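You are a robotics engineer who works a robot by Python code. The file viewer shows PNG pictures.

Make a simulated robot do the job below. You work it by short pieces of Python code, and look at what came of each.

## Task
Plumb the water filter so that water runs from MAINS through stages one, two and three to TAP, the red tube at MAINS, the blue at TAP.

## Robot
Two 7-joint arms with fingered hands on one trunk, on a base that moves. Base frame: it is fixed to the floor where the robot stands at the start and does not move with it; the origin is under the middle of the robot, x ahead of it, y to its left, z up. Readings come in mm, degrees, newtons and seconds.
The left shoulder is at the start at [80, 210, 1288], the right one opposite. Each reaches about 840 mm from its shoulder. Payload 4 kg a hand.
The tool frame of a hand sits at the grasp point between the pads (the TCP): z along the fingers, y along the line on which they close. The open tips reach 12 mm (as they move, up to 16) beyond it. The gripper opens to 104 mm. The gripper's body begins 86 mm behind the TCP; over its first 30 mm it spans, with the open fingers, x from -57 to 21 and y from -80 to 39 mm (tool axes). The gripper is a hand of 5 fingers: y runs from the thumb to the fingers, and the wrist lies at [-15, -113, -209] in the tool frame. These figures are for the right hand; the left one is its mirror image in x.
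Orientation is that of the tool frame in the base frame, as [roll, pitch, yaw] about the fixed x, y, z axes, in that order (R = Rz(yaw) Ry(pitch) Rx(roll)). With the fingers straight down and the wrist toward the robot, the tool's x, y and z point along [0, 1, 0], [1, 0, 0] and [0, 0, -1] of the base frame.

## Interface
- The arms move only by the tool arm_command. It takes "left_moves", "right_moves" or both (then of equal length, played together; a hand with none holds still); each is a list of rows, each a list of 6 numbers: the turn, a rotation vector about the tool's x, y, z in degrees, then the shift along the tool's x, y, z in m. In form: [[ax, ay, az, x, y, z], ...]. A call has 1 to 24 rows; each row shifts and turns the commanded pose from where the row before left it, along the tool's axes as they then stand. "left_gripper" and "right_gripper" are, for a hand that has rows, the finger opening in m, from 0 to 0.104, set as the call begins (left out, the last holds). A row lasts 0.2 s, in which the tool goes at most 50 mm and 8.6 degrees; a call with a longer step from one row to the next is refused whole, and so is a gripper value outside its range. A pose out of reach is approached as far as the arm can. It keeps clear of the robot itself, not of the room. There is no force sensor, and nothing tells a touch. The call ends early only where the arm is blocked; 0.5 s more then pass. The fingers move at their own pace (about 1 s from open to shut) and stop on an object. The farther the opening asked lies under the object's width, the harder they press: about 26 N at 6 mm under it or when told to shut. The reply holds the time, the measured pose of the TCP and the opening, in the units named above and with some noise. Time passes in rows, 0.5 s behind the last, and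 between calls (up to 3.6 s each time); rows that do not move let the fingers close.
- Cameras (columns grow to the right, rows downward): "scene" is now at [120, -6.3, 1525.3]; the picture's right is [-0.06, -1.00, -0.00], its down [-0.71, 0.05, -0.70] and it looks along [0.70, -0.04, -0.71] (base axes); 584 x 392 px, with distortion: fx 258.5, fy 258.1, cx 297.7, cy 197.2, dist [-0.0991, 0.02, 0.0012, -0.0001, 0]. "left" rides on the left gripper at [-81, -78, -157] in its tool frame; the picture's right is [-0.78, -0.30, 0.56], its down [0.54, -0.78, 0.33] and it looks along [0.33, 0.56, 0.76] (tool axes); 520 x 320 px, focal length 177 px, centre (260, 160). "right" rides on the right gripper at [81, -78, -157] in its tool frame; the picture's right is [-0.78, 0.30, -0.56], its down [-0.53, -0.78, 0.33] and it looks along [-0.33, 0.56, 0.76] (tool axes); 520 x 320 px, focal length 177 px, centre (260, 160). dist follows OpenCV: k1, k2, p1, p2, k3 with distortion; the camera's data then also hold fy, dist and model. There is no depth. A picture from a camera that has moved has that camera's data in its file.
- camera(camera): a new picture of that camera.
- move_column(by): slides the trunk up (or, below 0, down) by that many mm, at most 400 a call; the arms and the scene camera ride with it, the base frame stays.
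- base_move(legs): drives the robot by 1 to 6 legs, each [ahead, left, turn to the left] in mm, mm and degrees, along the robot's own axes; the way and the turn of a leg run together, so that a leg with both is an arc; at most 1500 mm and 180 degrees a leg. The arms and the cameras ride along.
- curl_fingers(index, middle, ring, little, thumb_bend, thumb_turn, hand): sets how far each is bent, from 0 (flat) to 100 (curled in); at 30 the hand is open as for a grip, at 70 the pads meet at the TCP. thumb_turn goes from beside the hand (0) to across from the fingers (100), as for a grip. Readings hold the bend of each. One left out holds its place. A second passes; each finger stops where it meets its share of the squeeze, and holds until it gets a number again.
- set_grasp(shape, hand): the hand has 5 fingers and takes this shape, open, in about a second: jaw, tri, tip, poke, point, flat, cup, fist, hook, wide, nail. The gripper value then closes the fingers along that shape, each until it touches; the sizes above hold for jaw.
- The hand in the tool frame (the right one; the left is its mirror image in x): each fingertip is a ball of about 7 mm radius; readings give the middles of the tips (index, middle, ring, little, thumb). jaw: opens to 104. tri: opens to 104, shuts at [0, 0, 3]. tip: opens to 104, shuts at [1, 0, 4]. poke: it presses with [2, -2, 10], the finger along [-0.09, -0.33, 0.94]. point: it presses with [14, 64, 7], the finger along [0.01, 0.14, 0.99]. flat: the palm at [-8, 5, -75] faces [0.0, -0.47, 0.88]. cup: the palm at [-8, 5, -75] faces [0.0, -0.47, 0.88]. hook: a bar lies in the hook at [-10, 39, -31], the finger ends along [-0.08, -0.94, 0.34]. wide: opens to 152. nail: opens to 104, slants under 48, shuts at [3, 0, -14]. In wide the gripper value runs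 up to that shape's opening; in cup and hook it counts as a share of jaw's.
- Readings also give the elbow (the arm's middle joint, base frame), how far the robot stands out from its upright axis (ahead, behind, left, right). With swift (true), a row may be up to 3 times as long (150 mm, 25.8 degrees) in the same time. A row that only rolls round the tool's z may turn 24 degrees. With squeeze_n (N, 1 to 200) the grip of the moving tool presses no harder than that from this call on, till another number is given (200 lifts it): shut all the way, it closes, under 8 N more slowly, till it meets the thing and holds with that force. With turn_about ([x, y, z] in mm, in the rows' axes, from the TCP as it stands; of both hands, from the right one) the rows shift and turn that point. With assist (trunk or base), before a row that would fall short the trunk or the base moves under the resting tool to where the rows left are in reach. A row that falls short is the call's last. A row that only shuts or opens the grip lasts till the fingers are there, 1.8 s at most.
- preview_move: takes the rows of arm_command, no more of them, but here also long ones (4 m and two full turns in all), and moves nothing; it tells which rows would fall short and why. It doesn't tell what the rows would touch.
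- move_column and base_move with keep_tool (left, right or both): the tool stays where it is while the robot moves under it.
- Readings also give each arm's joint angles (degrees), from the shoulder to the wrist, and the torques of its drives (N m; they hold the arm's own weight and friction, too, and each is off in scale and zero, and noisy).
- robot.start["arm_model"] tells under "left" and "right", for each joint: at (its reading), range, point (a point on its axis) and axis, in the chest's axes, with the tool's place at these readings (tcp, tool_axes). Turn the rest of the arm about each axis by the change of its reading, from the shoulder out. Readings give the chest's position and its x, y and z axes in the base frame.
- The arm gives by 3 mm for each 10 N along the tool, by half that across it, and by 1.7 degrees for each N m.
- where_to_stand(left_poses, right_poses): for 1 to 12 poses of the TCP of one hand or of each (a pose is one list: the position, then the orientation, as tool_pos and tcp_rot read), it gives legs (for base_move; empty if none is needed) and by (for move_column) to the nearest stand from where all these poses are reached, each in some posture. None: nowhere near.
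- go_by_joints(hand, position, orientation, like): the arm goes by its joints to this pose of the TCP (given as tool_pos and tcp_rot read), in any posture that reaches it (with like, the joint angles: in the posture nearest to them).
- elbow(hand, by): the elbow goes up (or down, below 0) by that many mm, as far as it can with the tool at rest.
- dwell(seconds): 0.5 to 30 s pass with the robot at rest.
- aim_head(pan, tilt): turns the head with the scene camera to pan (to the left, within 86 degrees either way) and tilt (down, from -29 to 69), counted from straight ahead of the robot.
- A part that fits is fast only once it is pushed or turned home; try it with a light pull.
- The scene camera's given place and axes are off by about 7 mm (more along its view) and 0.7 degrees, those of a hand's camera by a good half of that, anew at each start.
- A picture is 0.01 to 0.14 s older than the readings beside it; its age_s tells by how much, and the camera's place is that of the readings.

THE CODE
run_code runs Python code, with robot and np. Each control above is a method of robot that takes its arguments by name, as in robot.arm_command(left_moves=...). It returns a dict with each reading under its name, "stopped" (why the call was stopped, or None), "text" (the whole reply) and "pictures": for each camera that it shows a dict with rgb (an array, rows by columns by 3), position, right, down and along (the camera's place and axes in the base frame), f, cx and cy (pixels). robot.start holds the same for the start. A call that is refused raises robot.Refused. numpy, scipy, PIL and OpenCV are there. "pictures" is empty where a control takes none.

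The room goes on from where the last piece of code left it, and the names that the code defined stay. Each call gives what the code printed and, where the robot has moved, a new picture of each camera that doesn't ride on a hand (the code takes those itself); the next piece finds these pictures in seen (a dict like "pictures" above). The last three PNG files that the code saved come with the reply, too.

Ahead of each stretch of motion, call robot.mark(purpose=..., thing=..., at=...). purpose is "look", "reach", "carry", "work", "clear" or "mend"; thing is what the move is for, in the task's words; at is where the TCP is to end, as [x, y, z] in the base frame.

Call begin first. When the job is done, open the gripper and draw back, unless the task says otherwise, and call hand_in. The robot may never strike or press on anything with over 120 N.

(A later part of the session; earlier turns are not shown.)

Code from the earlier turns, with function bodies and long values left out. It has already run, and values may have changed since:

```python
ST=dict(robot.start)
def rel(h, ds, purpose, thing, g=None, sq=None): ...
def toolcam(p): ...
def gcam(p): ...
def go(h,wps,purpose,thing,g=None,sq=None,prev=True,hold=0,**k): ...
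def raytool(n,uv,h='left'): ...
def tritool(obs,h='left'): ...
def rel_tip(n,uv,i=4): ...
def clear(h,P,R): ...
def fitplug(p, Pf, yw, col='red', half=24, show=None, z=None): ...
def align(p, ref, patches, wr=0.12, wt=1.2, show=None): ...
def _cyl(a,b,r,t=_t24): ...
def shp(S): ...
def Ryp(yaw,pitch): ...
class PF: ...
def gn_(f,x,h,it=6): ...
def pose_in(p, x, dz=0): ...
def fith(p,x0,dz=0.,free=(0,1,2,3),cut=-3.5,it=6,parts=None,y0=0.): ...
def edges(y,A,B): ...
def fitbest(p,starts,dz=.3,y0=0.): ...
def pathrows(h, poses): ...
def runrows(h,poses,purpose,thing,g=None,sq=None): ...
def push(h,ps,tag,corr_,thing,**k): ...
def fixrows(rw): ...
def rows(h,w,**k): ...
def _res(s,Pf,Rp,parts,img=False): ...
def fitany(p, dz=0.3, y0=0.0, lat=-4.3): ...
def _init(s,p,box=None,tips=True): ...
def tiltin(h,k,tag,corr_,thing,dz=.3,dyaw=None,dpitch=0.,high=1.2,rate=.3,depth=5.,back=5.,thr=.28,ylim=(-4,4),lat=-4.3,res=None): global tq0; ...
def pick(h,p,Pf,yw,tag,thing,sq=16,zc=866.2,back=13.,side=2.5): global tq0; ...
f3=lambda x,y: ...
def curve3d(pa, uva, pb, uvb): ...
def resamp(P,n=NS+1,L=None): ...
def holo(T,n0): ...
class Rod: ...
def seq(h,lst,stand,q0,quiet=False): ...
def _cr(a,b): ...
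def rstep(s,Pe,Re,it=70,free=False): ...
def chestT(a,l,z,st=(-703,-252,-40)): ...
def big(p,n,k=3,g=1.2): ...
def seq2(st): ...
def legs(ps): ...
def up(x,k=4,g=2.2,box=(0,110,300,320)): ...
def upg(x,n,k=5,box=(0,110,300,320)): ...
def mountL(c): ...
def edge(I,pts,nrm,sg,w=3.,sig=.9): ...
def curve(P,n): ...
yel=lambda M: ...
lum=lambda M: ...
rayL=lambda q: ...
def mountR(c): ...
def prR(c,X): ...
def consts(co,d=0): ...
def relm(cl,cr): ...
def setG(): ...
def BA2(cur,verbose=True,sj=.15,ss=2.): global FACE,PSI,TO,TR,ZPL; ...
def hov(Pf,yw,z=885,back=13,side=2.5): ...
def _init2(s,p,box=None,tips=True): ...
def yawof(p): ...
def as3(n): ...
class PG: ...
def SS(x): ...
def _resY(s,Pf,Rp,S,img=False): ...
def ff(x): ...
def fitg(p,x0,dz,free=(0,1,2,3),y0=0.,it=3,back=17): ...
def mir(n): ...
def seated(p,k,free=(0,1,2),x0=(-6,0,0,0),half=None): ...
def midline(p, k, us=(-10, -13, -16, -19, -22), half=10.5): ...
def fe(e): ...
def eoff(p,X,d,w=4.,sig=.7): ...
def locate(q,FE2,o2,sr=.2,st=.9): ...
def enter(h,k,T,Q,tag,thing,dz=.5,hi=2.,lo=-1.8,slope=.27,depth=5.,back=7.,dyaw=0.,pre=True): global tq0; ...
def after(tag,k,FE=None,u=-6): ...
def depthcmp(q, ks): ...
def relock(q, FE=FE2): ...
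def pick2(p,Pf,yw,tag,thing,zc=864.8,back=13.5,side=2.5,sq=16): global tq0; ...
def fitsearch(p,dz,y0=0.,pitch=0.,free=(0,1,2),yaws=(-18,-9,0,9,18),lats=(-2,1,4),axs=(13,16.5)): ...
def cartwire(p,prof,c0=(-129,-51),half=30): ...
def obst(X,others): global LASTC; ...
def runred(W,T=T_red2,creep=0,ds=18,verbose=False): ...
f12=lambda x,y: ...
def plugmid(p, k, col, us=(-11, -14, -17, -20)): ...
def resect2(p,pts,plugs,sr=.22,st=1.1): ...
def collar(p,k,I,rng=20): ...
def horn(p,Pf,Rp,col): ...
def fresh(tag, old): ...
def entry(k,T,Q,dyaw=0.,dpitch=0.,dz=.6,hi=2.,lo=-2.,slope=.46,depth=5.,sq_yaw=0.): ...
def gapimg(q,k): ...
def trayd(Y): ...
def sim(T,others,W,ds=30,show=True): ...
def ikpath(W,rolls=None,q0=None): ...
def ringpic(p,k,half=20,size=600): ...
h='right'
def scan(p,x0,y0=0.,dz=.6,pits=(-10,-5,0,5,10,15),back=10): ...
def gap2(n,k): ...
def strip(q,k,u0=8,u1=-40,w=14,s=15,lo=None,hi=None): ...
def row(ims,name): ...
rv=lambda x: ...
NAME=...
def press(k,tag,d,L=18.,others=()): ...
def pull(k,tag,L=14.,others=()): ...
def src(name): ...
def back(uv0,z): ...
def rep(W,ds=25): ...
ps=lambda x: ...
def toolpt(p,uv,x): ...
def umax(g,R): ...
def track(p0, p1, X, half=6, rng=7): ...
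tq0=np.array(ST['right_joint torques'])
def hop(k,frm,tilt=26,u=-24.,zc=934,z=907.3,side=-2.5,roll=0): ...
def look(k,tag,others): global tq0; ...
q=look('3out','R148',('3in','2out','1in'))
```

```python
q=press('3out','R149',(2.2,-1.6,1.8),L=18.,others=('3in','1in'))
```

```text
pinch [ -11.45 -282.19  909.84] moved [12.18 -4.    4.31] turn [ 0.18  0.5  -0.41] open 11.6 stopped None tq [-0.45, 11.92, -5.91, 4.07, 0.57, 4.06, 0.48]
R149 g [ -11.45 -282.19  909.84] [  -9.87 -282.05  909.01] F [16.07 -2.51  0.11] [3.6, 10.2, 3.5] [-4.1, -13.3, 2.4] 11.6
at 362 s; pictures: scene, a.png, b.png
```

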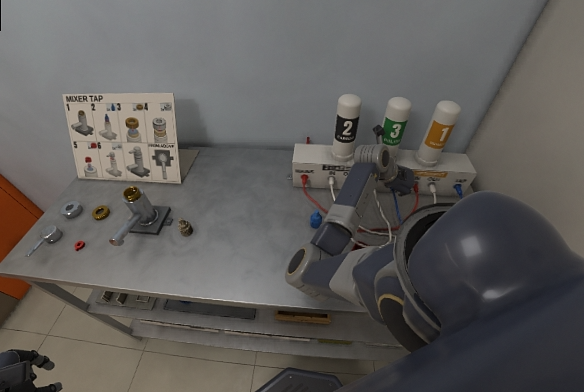

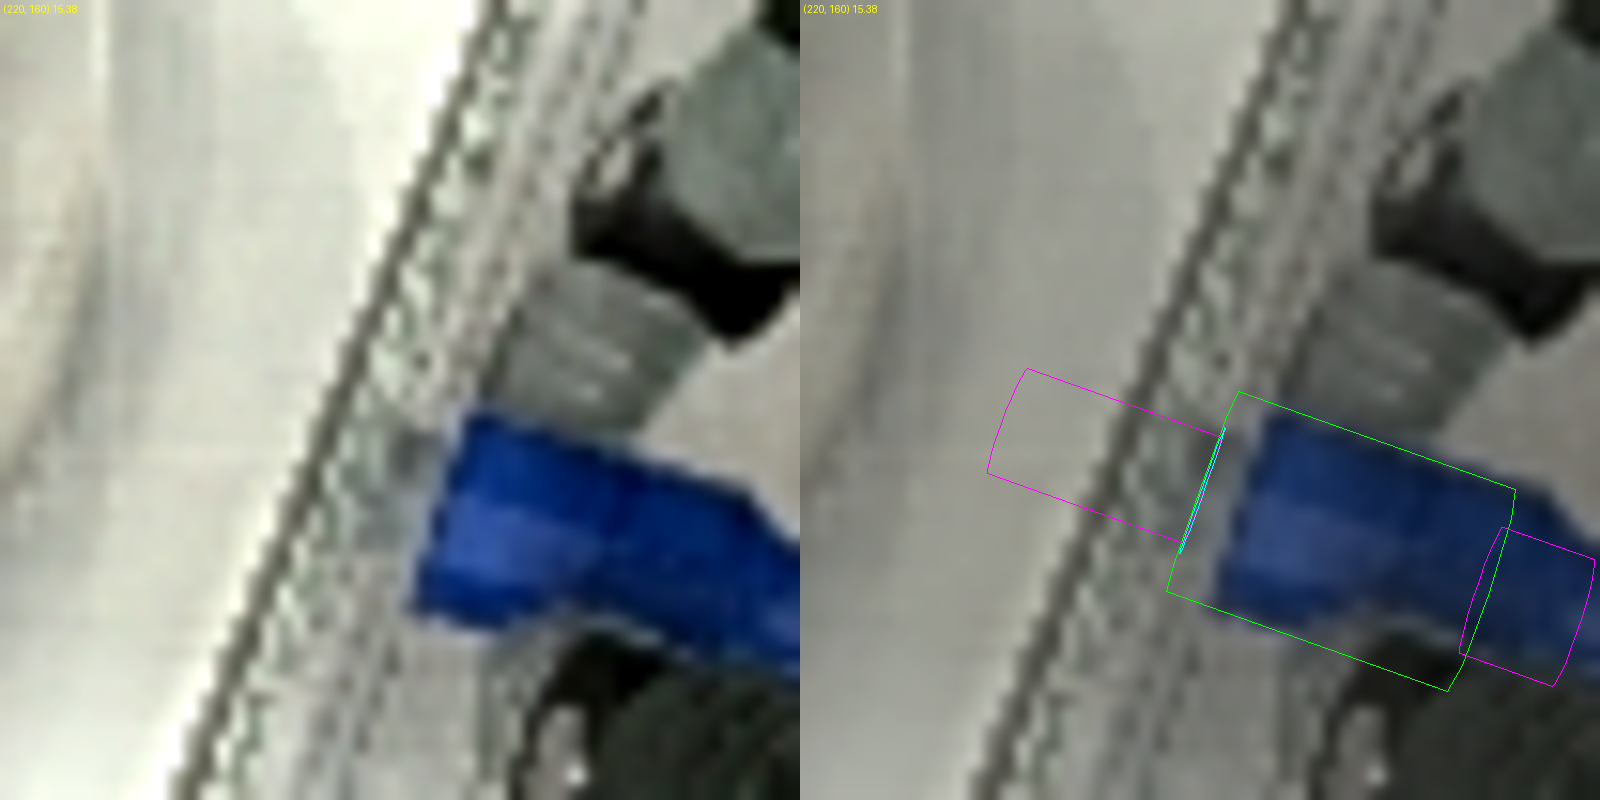

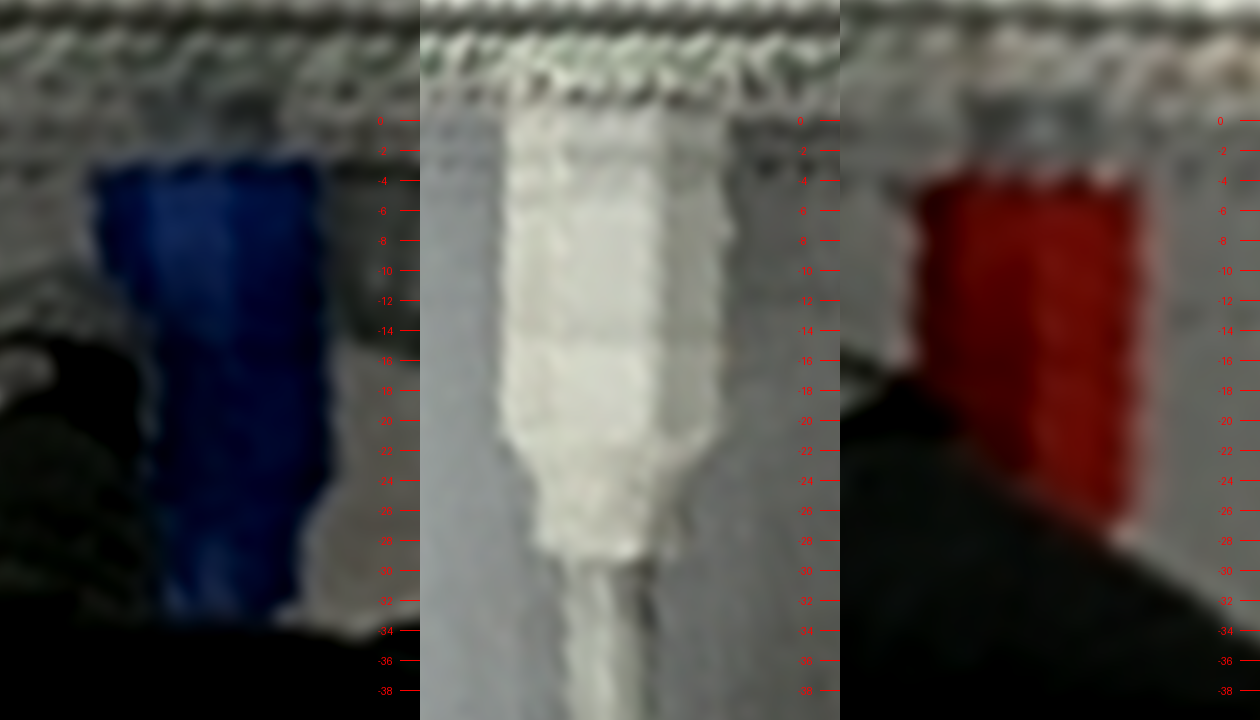

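```python
rel(h,[(-5,0,0),(-5,0,0)],'mend',NAME['3out'])
rel(h,[(0,0,0),(0,0,0),(-4,.5,-1.2),(-4.5,.5,-1.2)],'mend',NAME['3out'],g=23)
q=look('3out','R150',('3in','1in'))
```

```text
pinch [ -13.9  -280.8   908.17] moved [-2.49  1.37 -1.7 ] turn [-0.18 -0.4   0.51] open 11.6 stopped None tq [-0.3, 8.81, -3.33, 4.91, -0.34, 1.31, 0.11]
pinch [ -21.86 -281.45  905.86] moved [-7.96 -0.65 -2.3 ] turn [ 0.09  0.   -0.16] open 25.2 stopped None tq [0.17, 8.13, -2.89, 4.44, -0.47, 0.74, -0.07]
R150 g [ -21.86 -281.45  905.86] [ -20.88 -280.52  908.07] F [0. 0. 0.] [-0.2, 19.4, 3.7] [-0.2, -18.4, 2.4] 25.2
at 365 s; pictures: scene, a.png, b.png
```

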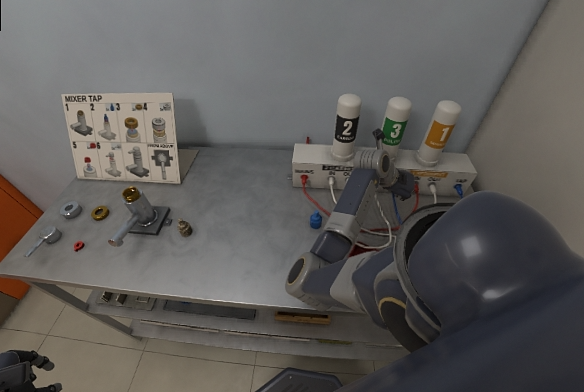

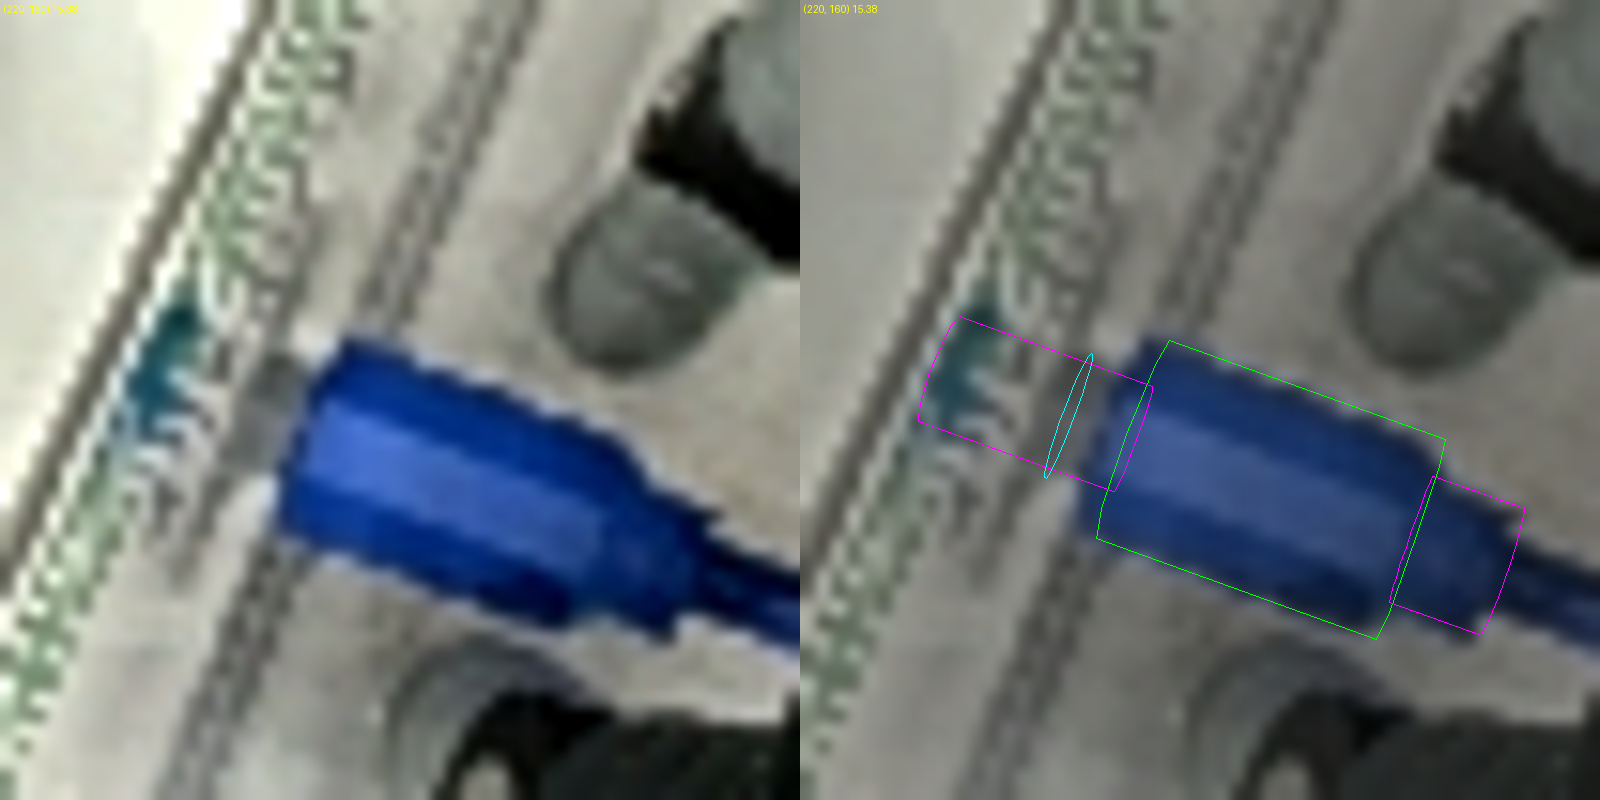

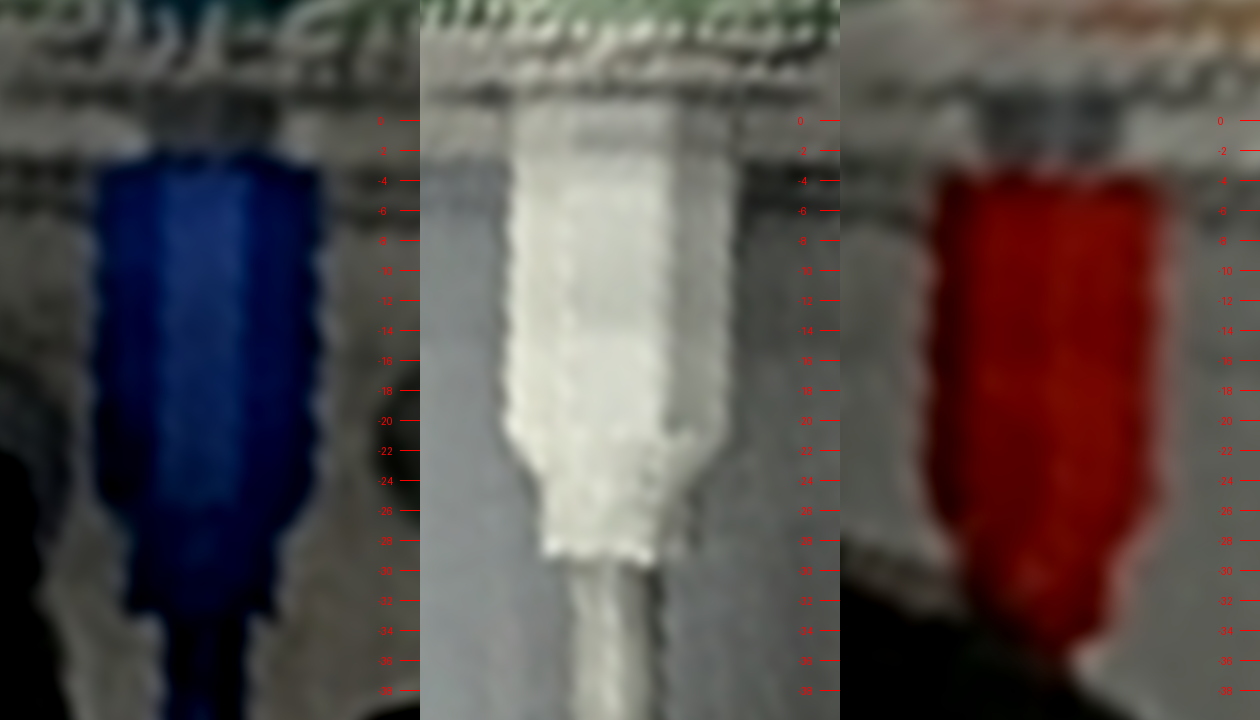

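```python
def press(k,tag,d,L=18.,others=(),sq=26):
    d=np.array(d,float);n=int(L//3.5)
    rel(h,[d*.7,d*.3,(0,0,0),(0,0,0)]+[(3.5,0,0)]*n+[(L-3.5*n,0,0)],'work',NAME[k],g=0,sq=sq)
    q=after(tag,k,u=0.);row([strip(q,j,lo=20,hi=150) for j in (k,)+tuple(others)],'b.png');return q
q=press('3out','R151',(1.,1.,-.5),L=18.,others=('3in','1in'))
```

```text
pinch [ -12.21 -281.67  905.93] moved [ 9.73 -0.18  0.1 ] turn [ 0.01  0.7  -0.7 ] open 10.1 stopped None tq [-1.49, 13.71, -7.04, 3.49, 1.03, 4.68, 0.5]
R151 g [ -12.21 -281.67  905.93] [ -12.45 -281.54  904.89] F [19.6  -1.46  0.11] [0.5, 10.3, 3.4] [-7.7, -12.4, 0.8] 10.1
at 367 s; pictures: scene, a.png, b.png
```

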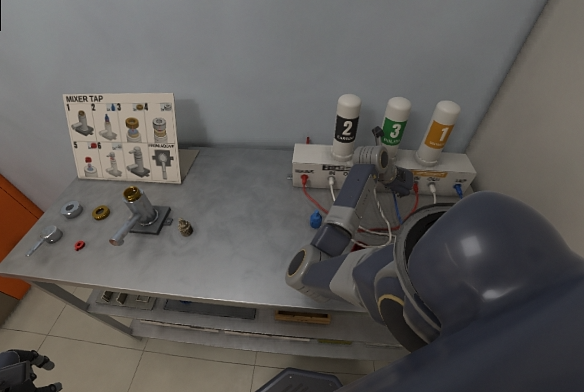

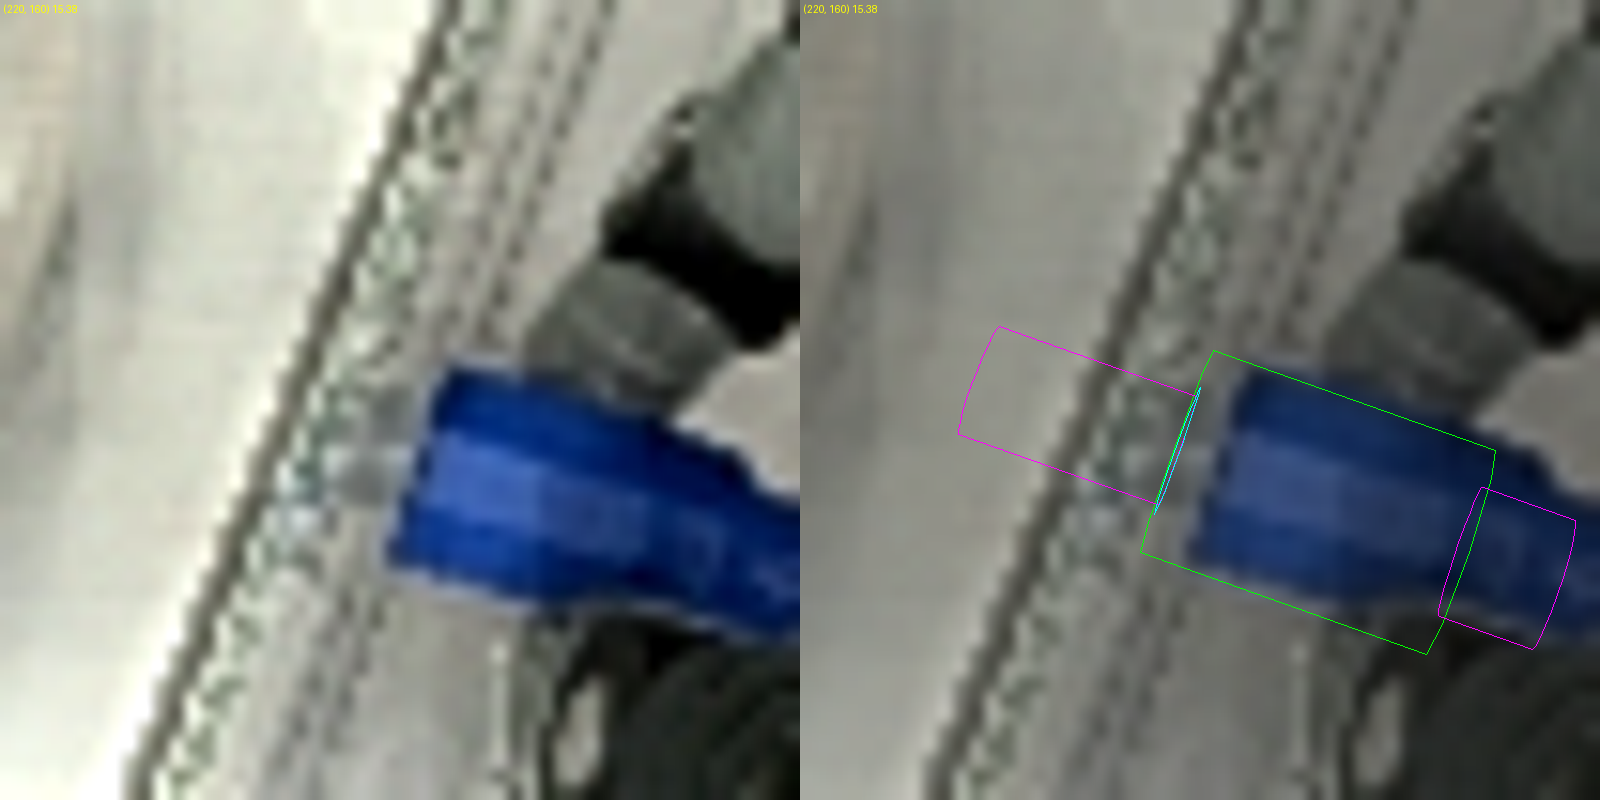

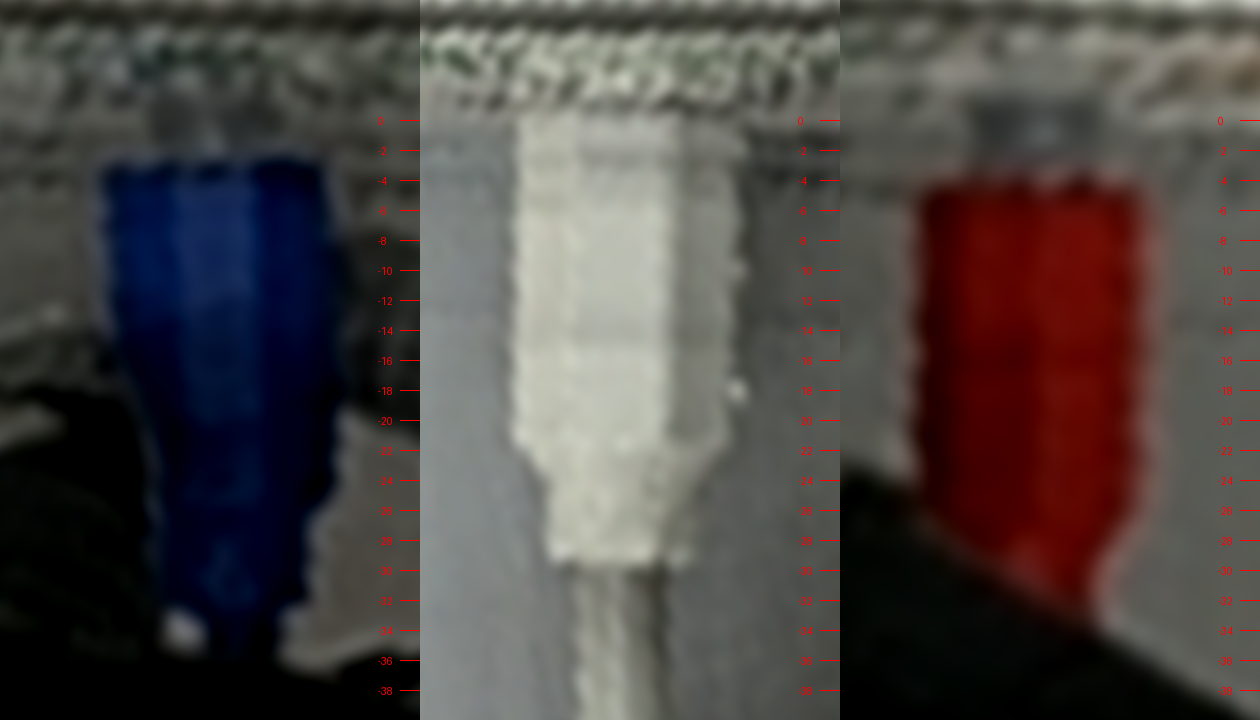

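```python
rel(h,[(0,1.3,.5),(0,1.3,.5),(0,1.2,0)],'work',NAME['3out'])
q=after('R152','3out',u=0.);row([strip(q,j,lo=20,hi=150) for j in('3out','3in','1in')],'b.png')
```

```text
pinch [ -13.35 -280.76  906.54] moved [-1.15  0.93  0.6 ] turn [-0.09 -0.2  -0.14] open 10.0 stopped None tq [-4.62, 13.77, -8.24, 3.1, 1.74, 4.17, 0.4]
R152 g [ -13.35 -280.76  906.54] [ -11.7  -279.99  905.9 ] F [16.62  4.55  1.71] [0.5, 10.3, 3.4] [-6.8, -10.5, 1.0] 10.0
at 368 s; pictures: scene, a.png, b.png
```

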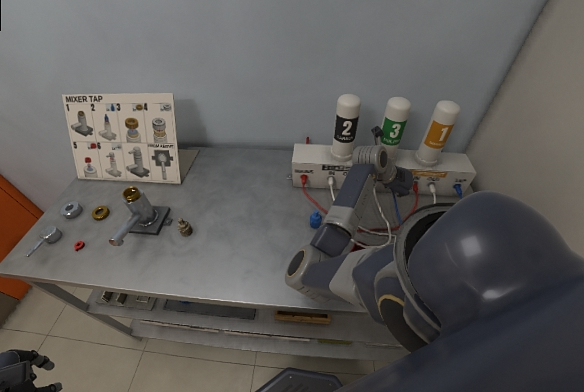

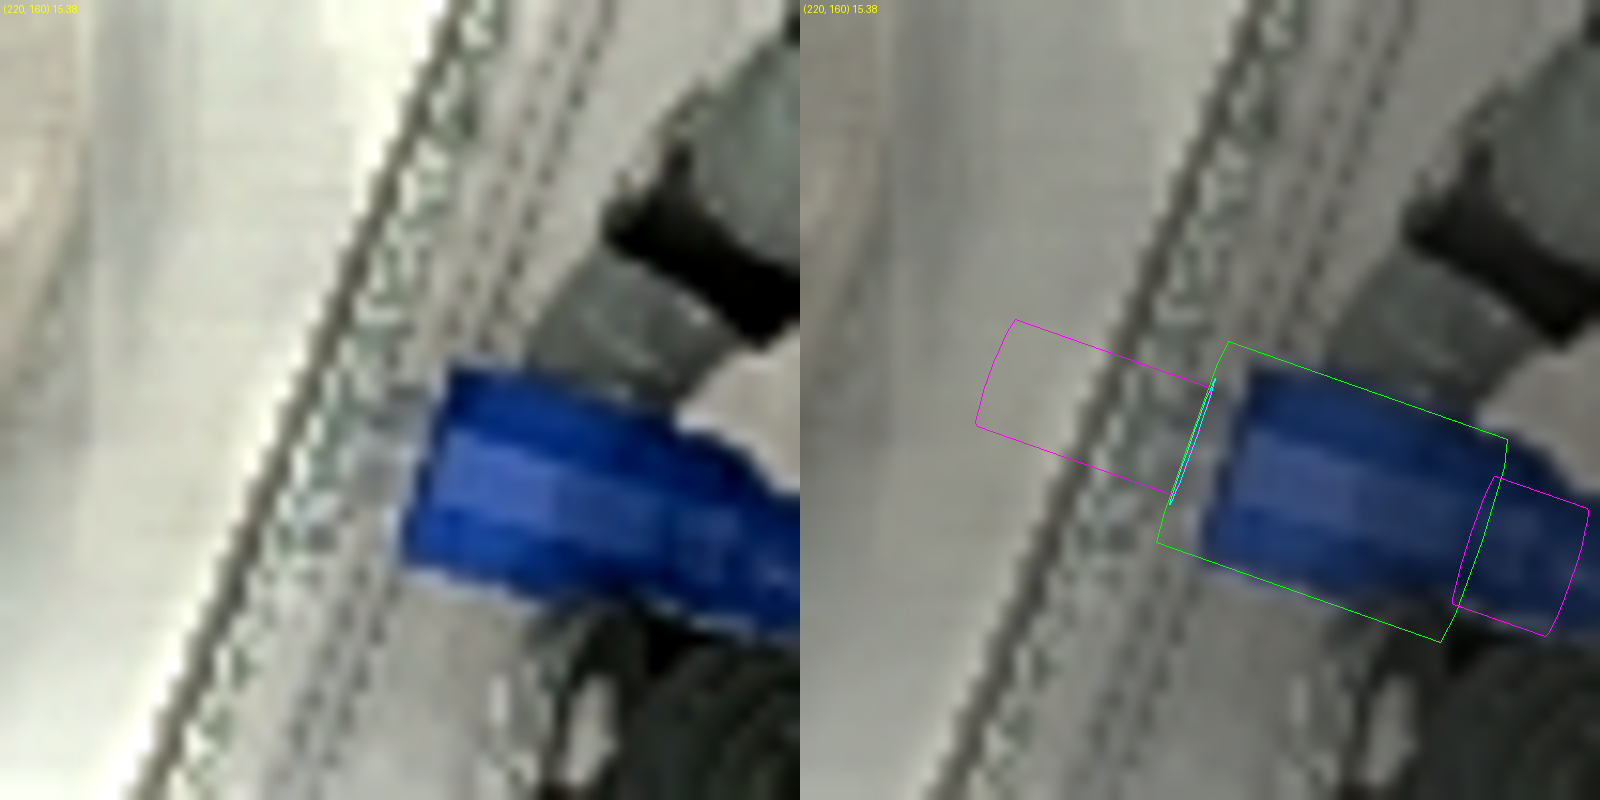

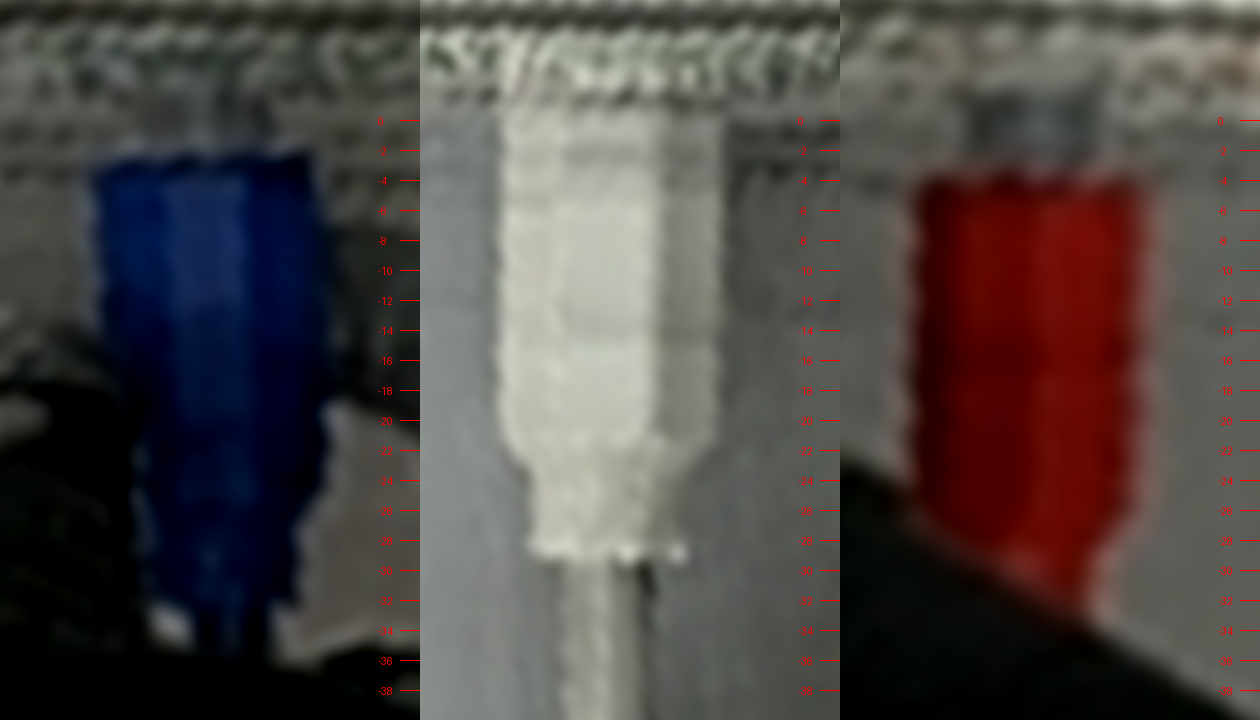

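```python
rel(h,[(0,1.,0),(0,1.,0),(.5,.5,0),(1,0,0)],'work',NAME['3out'],sq=18)
q=after('R153','3out',u=0.);row([strip(q,j,lo=20,hi=150) for j in('3out','3in','1in')],'b.png')
```

```text
pinch [  -9.07 -278.61  906.05] moved [ 4.27  2.15 -0.5 ] turn [-0.  -0.1  0.1] open 10.4 stopped None tq [-4.04, 13.58, -7.36, 2.83, 1.59, 3.07, 0.18]
R153 g [  -9.07 -278.61  906.05] [  -7.71 -278.44  906.23] F [11.72  6.02  1.63] [-0.4, 13.5, 4.1] [-6.5, -11.0, 1.2] 10.4
at 369 s; pictures: scene, a.png, b.png
```

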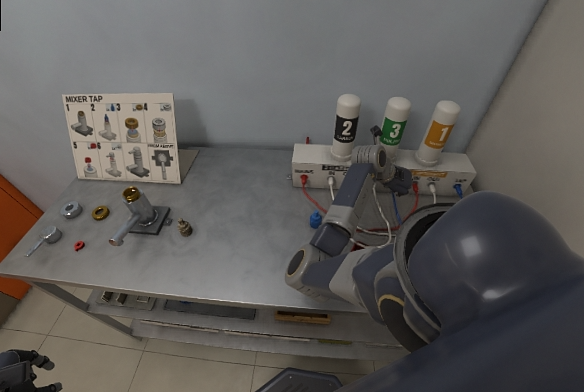

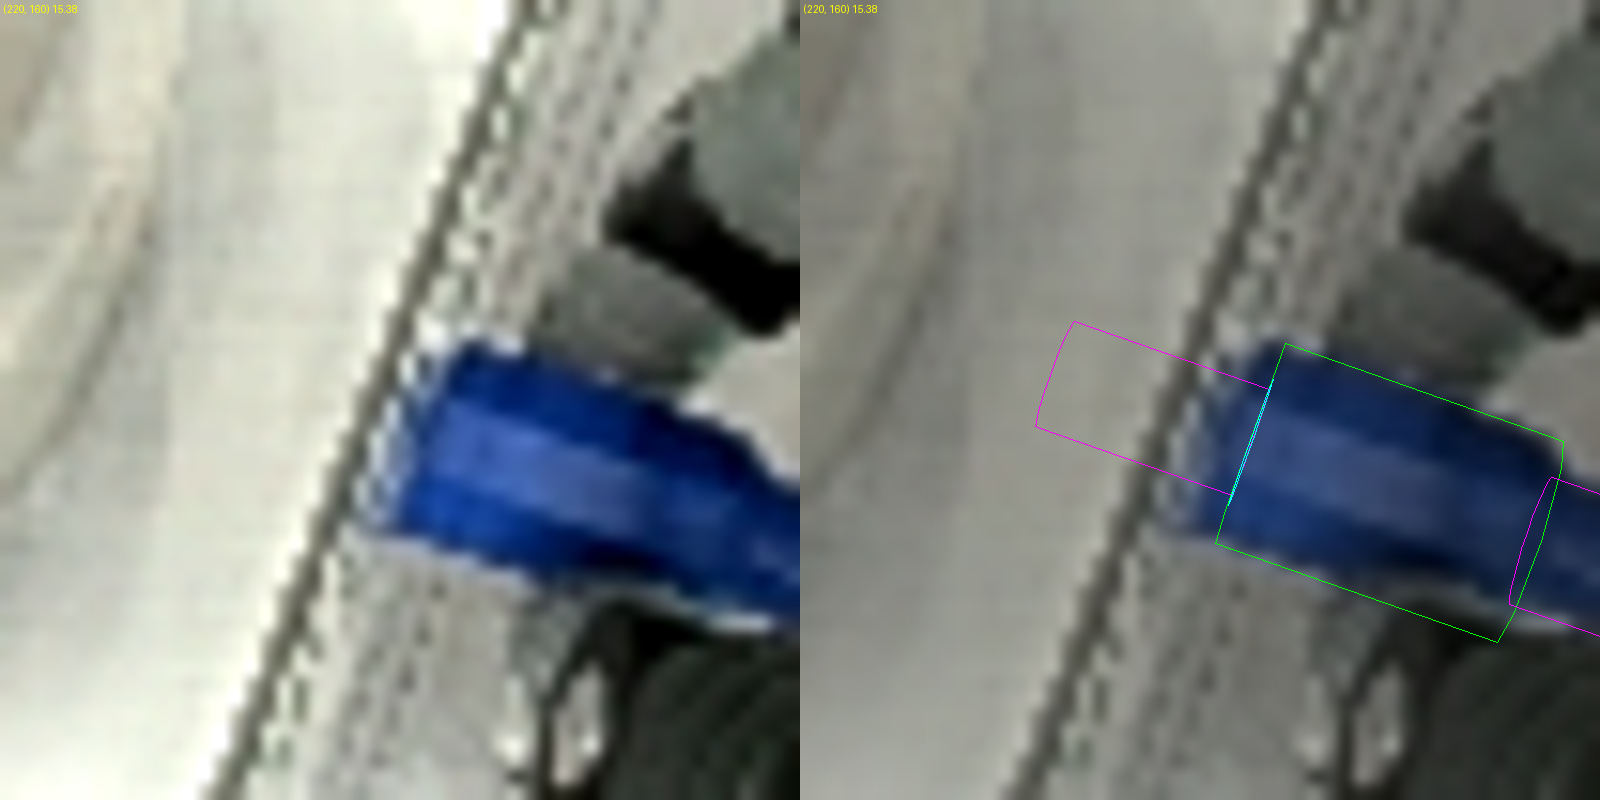

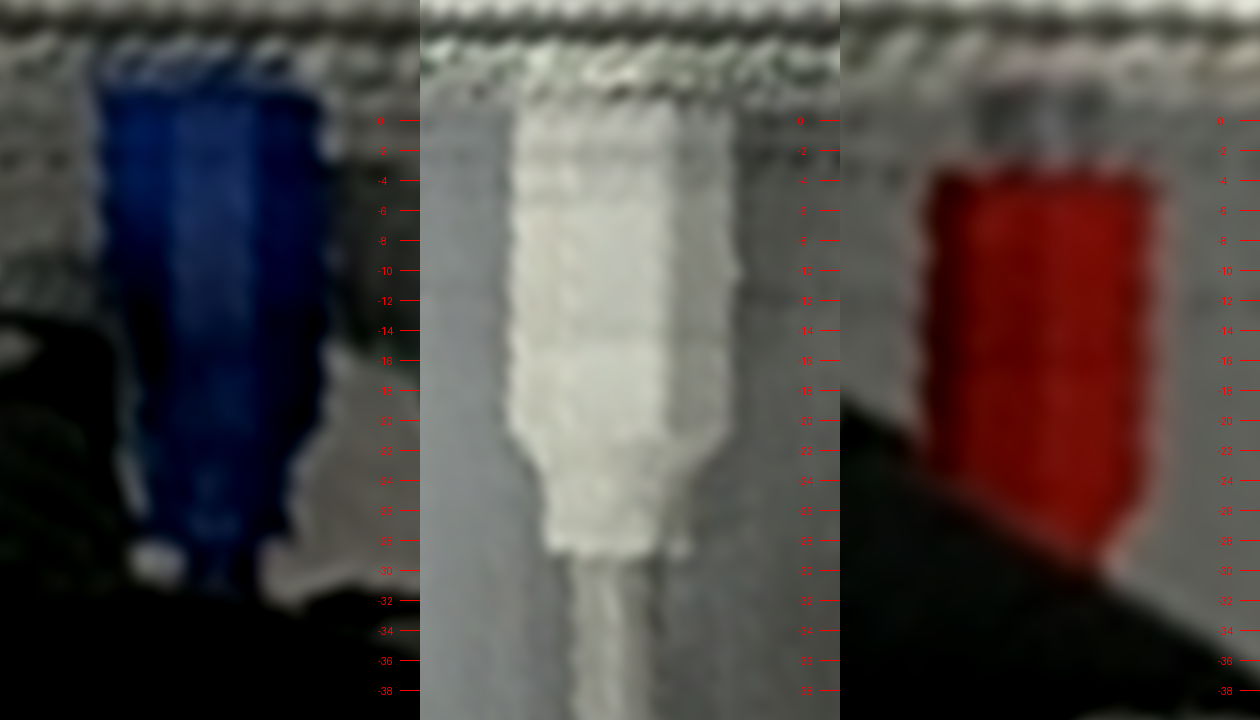

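```python
rel(h,[(2.5,0,0),(0,0,0),(-5,-1.5,0),(-5,-2,0),(-4.5,-1.5,0)],'work',NAME['3out'])
q=after('R154','3out',u=0.)
hop('1in','3out',u=-23.,side=-1.5,z=907.);q=look('1in','R155',('3out','1out','TAP'))
```

```text
pinch [ -10.74 -279.16  906.17] moved [-1.74 -0.6   0.1 ] turn [ 0.09 -0.5   0.74] open 11.4 stopped None tq [-1.0, 8.16, -2.72, 4.44, -0.3, 0.32, -0.18]
R154 g [ -10.74 -279.16  906.17] [  -9.85 -278.55  906.1 ] F [-2.49  2.32  0.7 ] [1.7, 12.2, 3.4] [-3.2, -11.4, 2.1] 11.4
pinch [ -11.72 -278.38  907.77] moved [-0.97  0.79  1.6 ] turn [-0.09  0.1  -0.04] open 19.9 stopped None tq [-0.08, 8.2, -2.87, 4.69, -0.56, 0.74, -0.05]
6 rows; pinch [ -23.28 -359.15  905.08] err [-0.31 -0.89 -1.93] rot err [ 0.23 -0.24  0.17] open 26.5 q [13.1, 37.3, 60.6, 85.7, -50.8, -63.2, 64.9] elb [-361.  -66. 1005.]
R155 g [ -23.28 -359.15  905.08] [ -21.93 -358.6   906.3 ] F [0. 0. 0.] [-0.3, 21.0, 3.7] [-0.4, -21.3, 2.2] 26.5
at 373 s; pictures: scene, a.png, b.png
```

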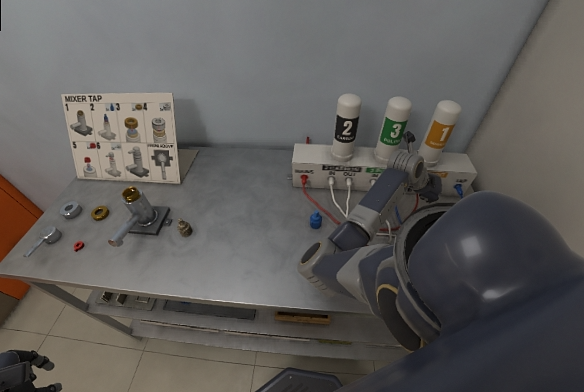

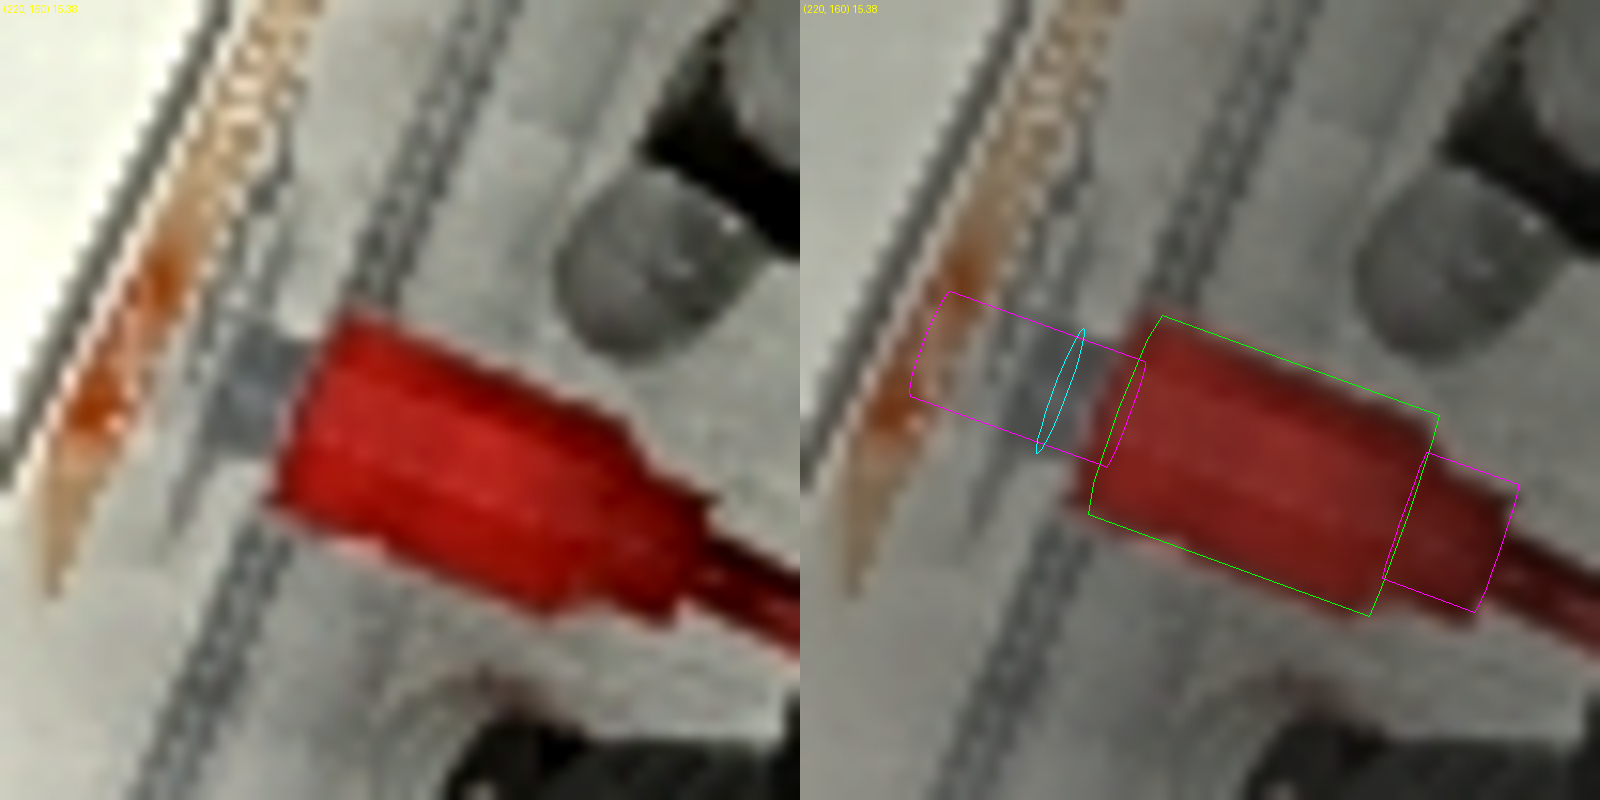

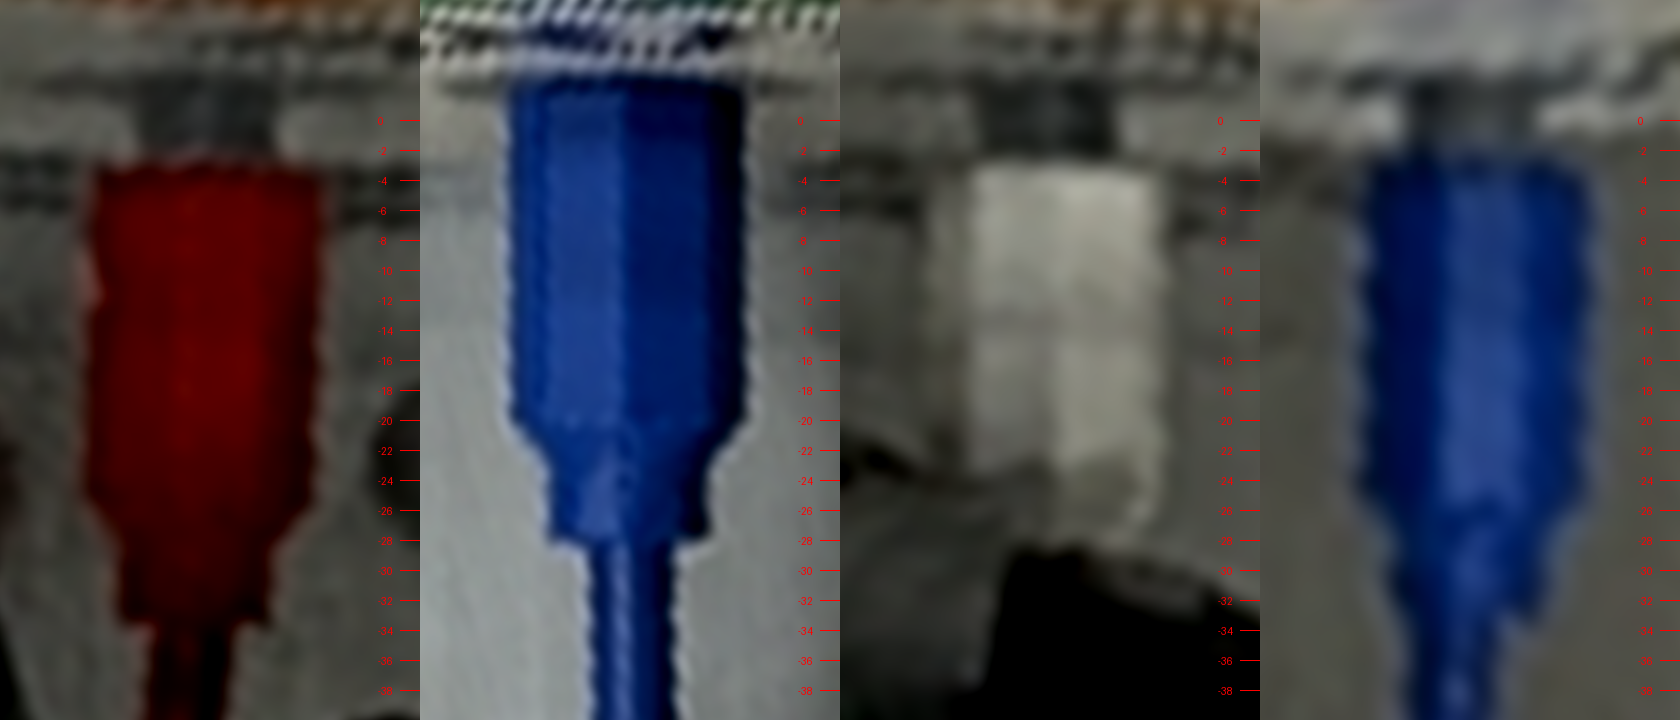

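```python
def press(k,tag,d,L=18.,others=(),sq=18,dv=3.):
    d=np.array(d,float);n=int(np.ceil(L/3.3))
    rel(h,[d*.7,d*.3,(0,0,0),(0,0,0)]+[(L/n,dv/n,0)]*n,'work',NAME[k],g=0,sq=sq)
    q=after(tag,k,u=0.);row([strip(q,j,lo=20,hi=150) for j in (k,)+tuple(others)],'b.png');return q
q=press('1in','R156',(1.6,0,.7),L=19.,others=('3out','1out'))
```

```text
pinch [ -10.26 -358.18  903.63] moved [13.11  1.02 -1.4 ] turn [-0.09  0.8  -0.64] open 9.4 stopped None tq [-3.15, 14.73, -7.81, 3.91, 1.58, 3.41, 0.37]
R156 g [ -10.26 -358.18  903.63] [  -9.62 -358.82  904.83] F [13.27  1.61  3.31] [0.6, 11.1, 4.0] [-2.8, -12.1, 2.0] 9.4
at 375 s; pictures: scene, a.png, b.png
```

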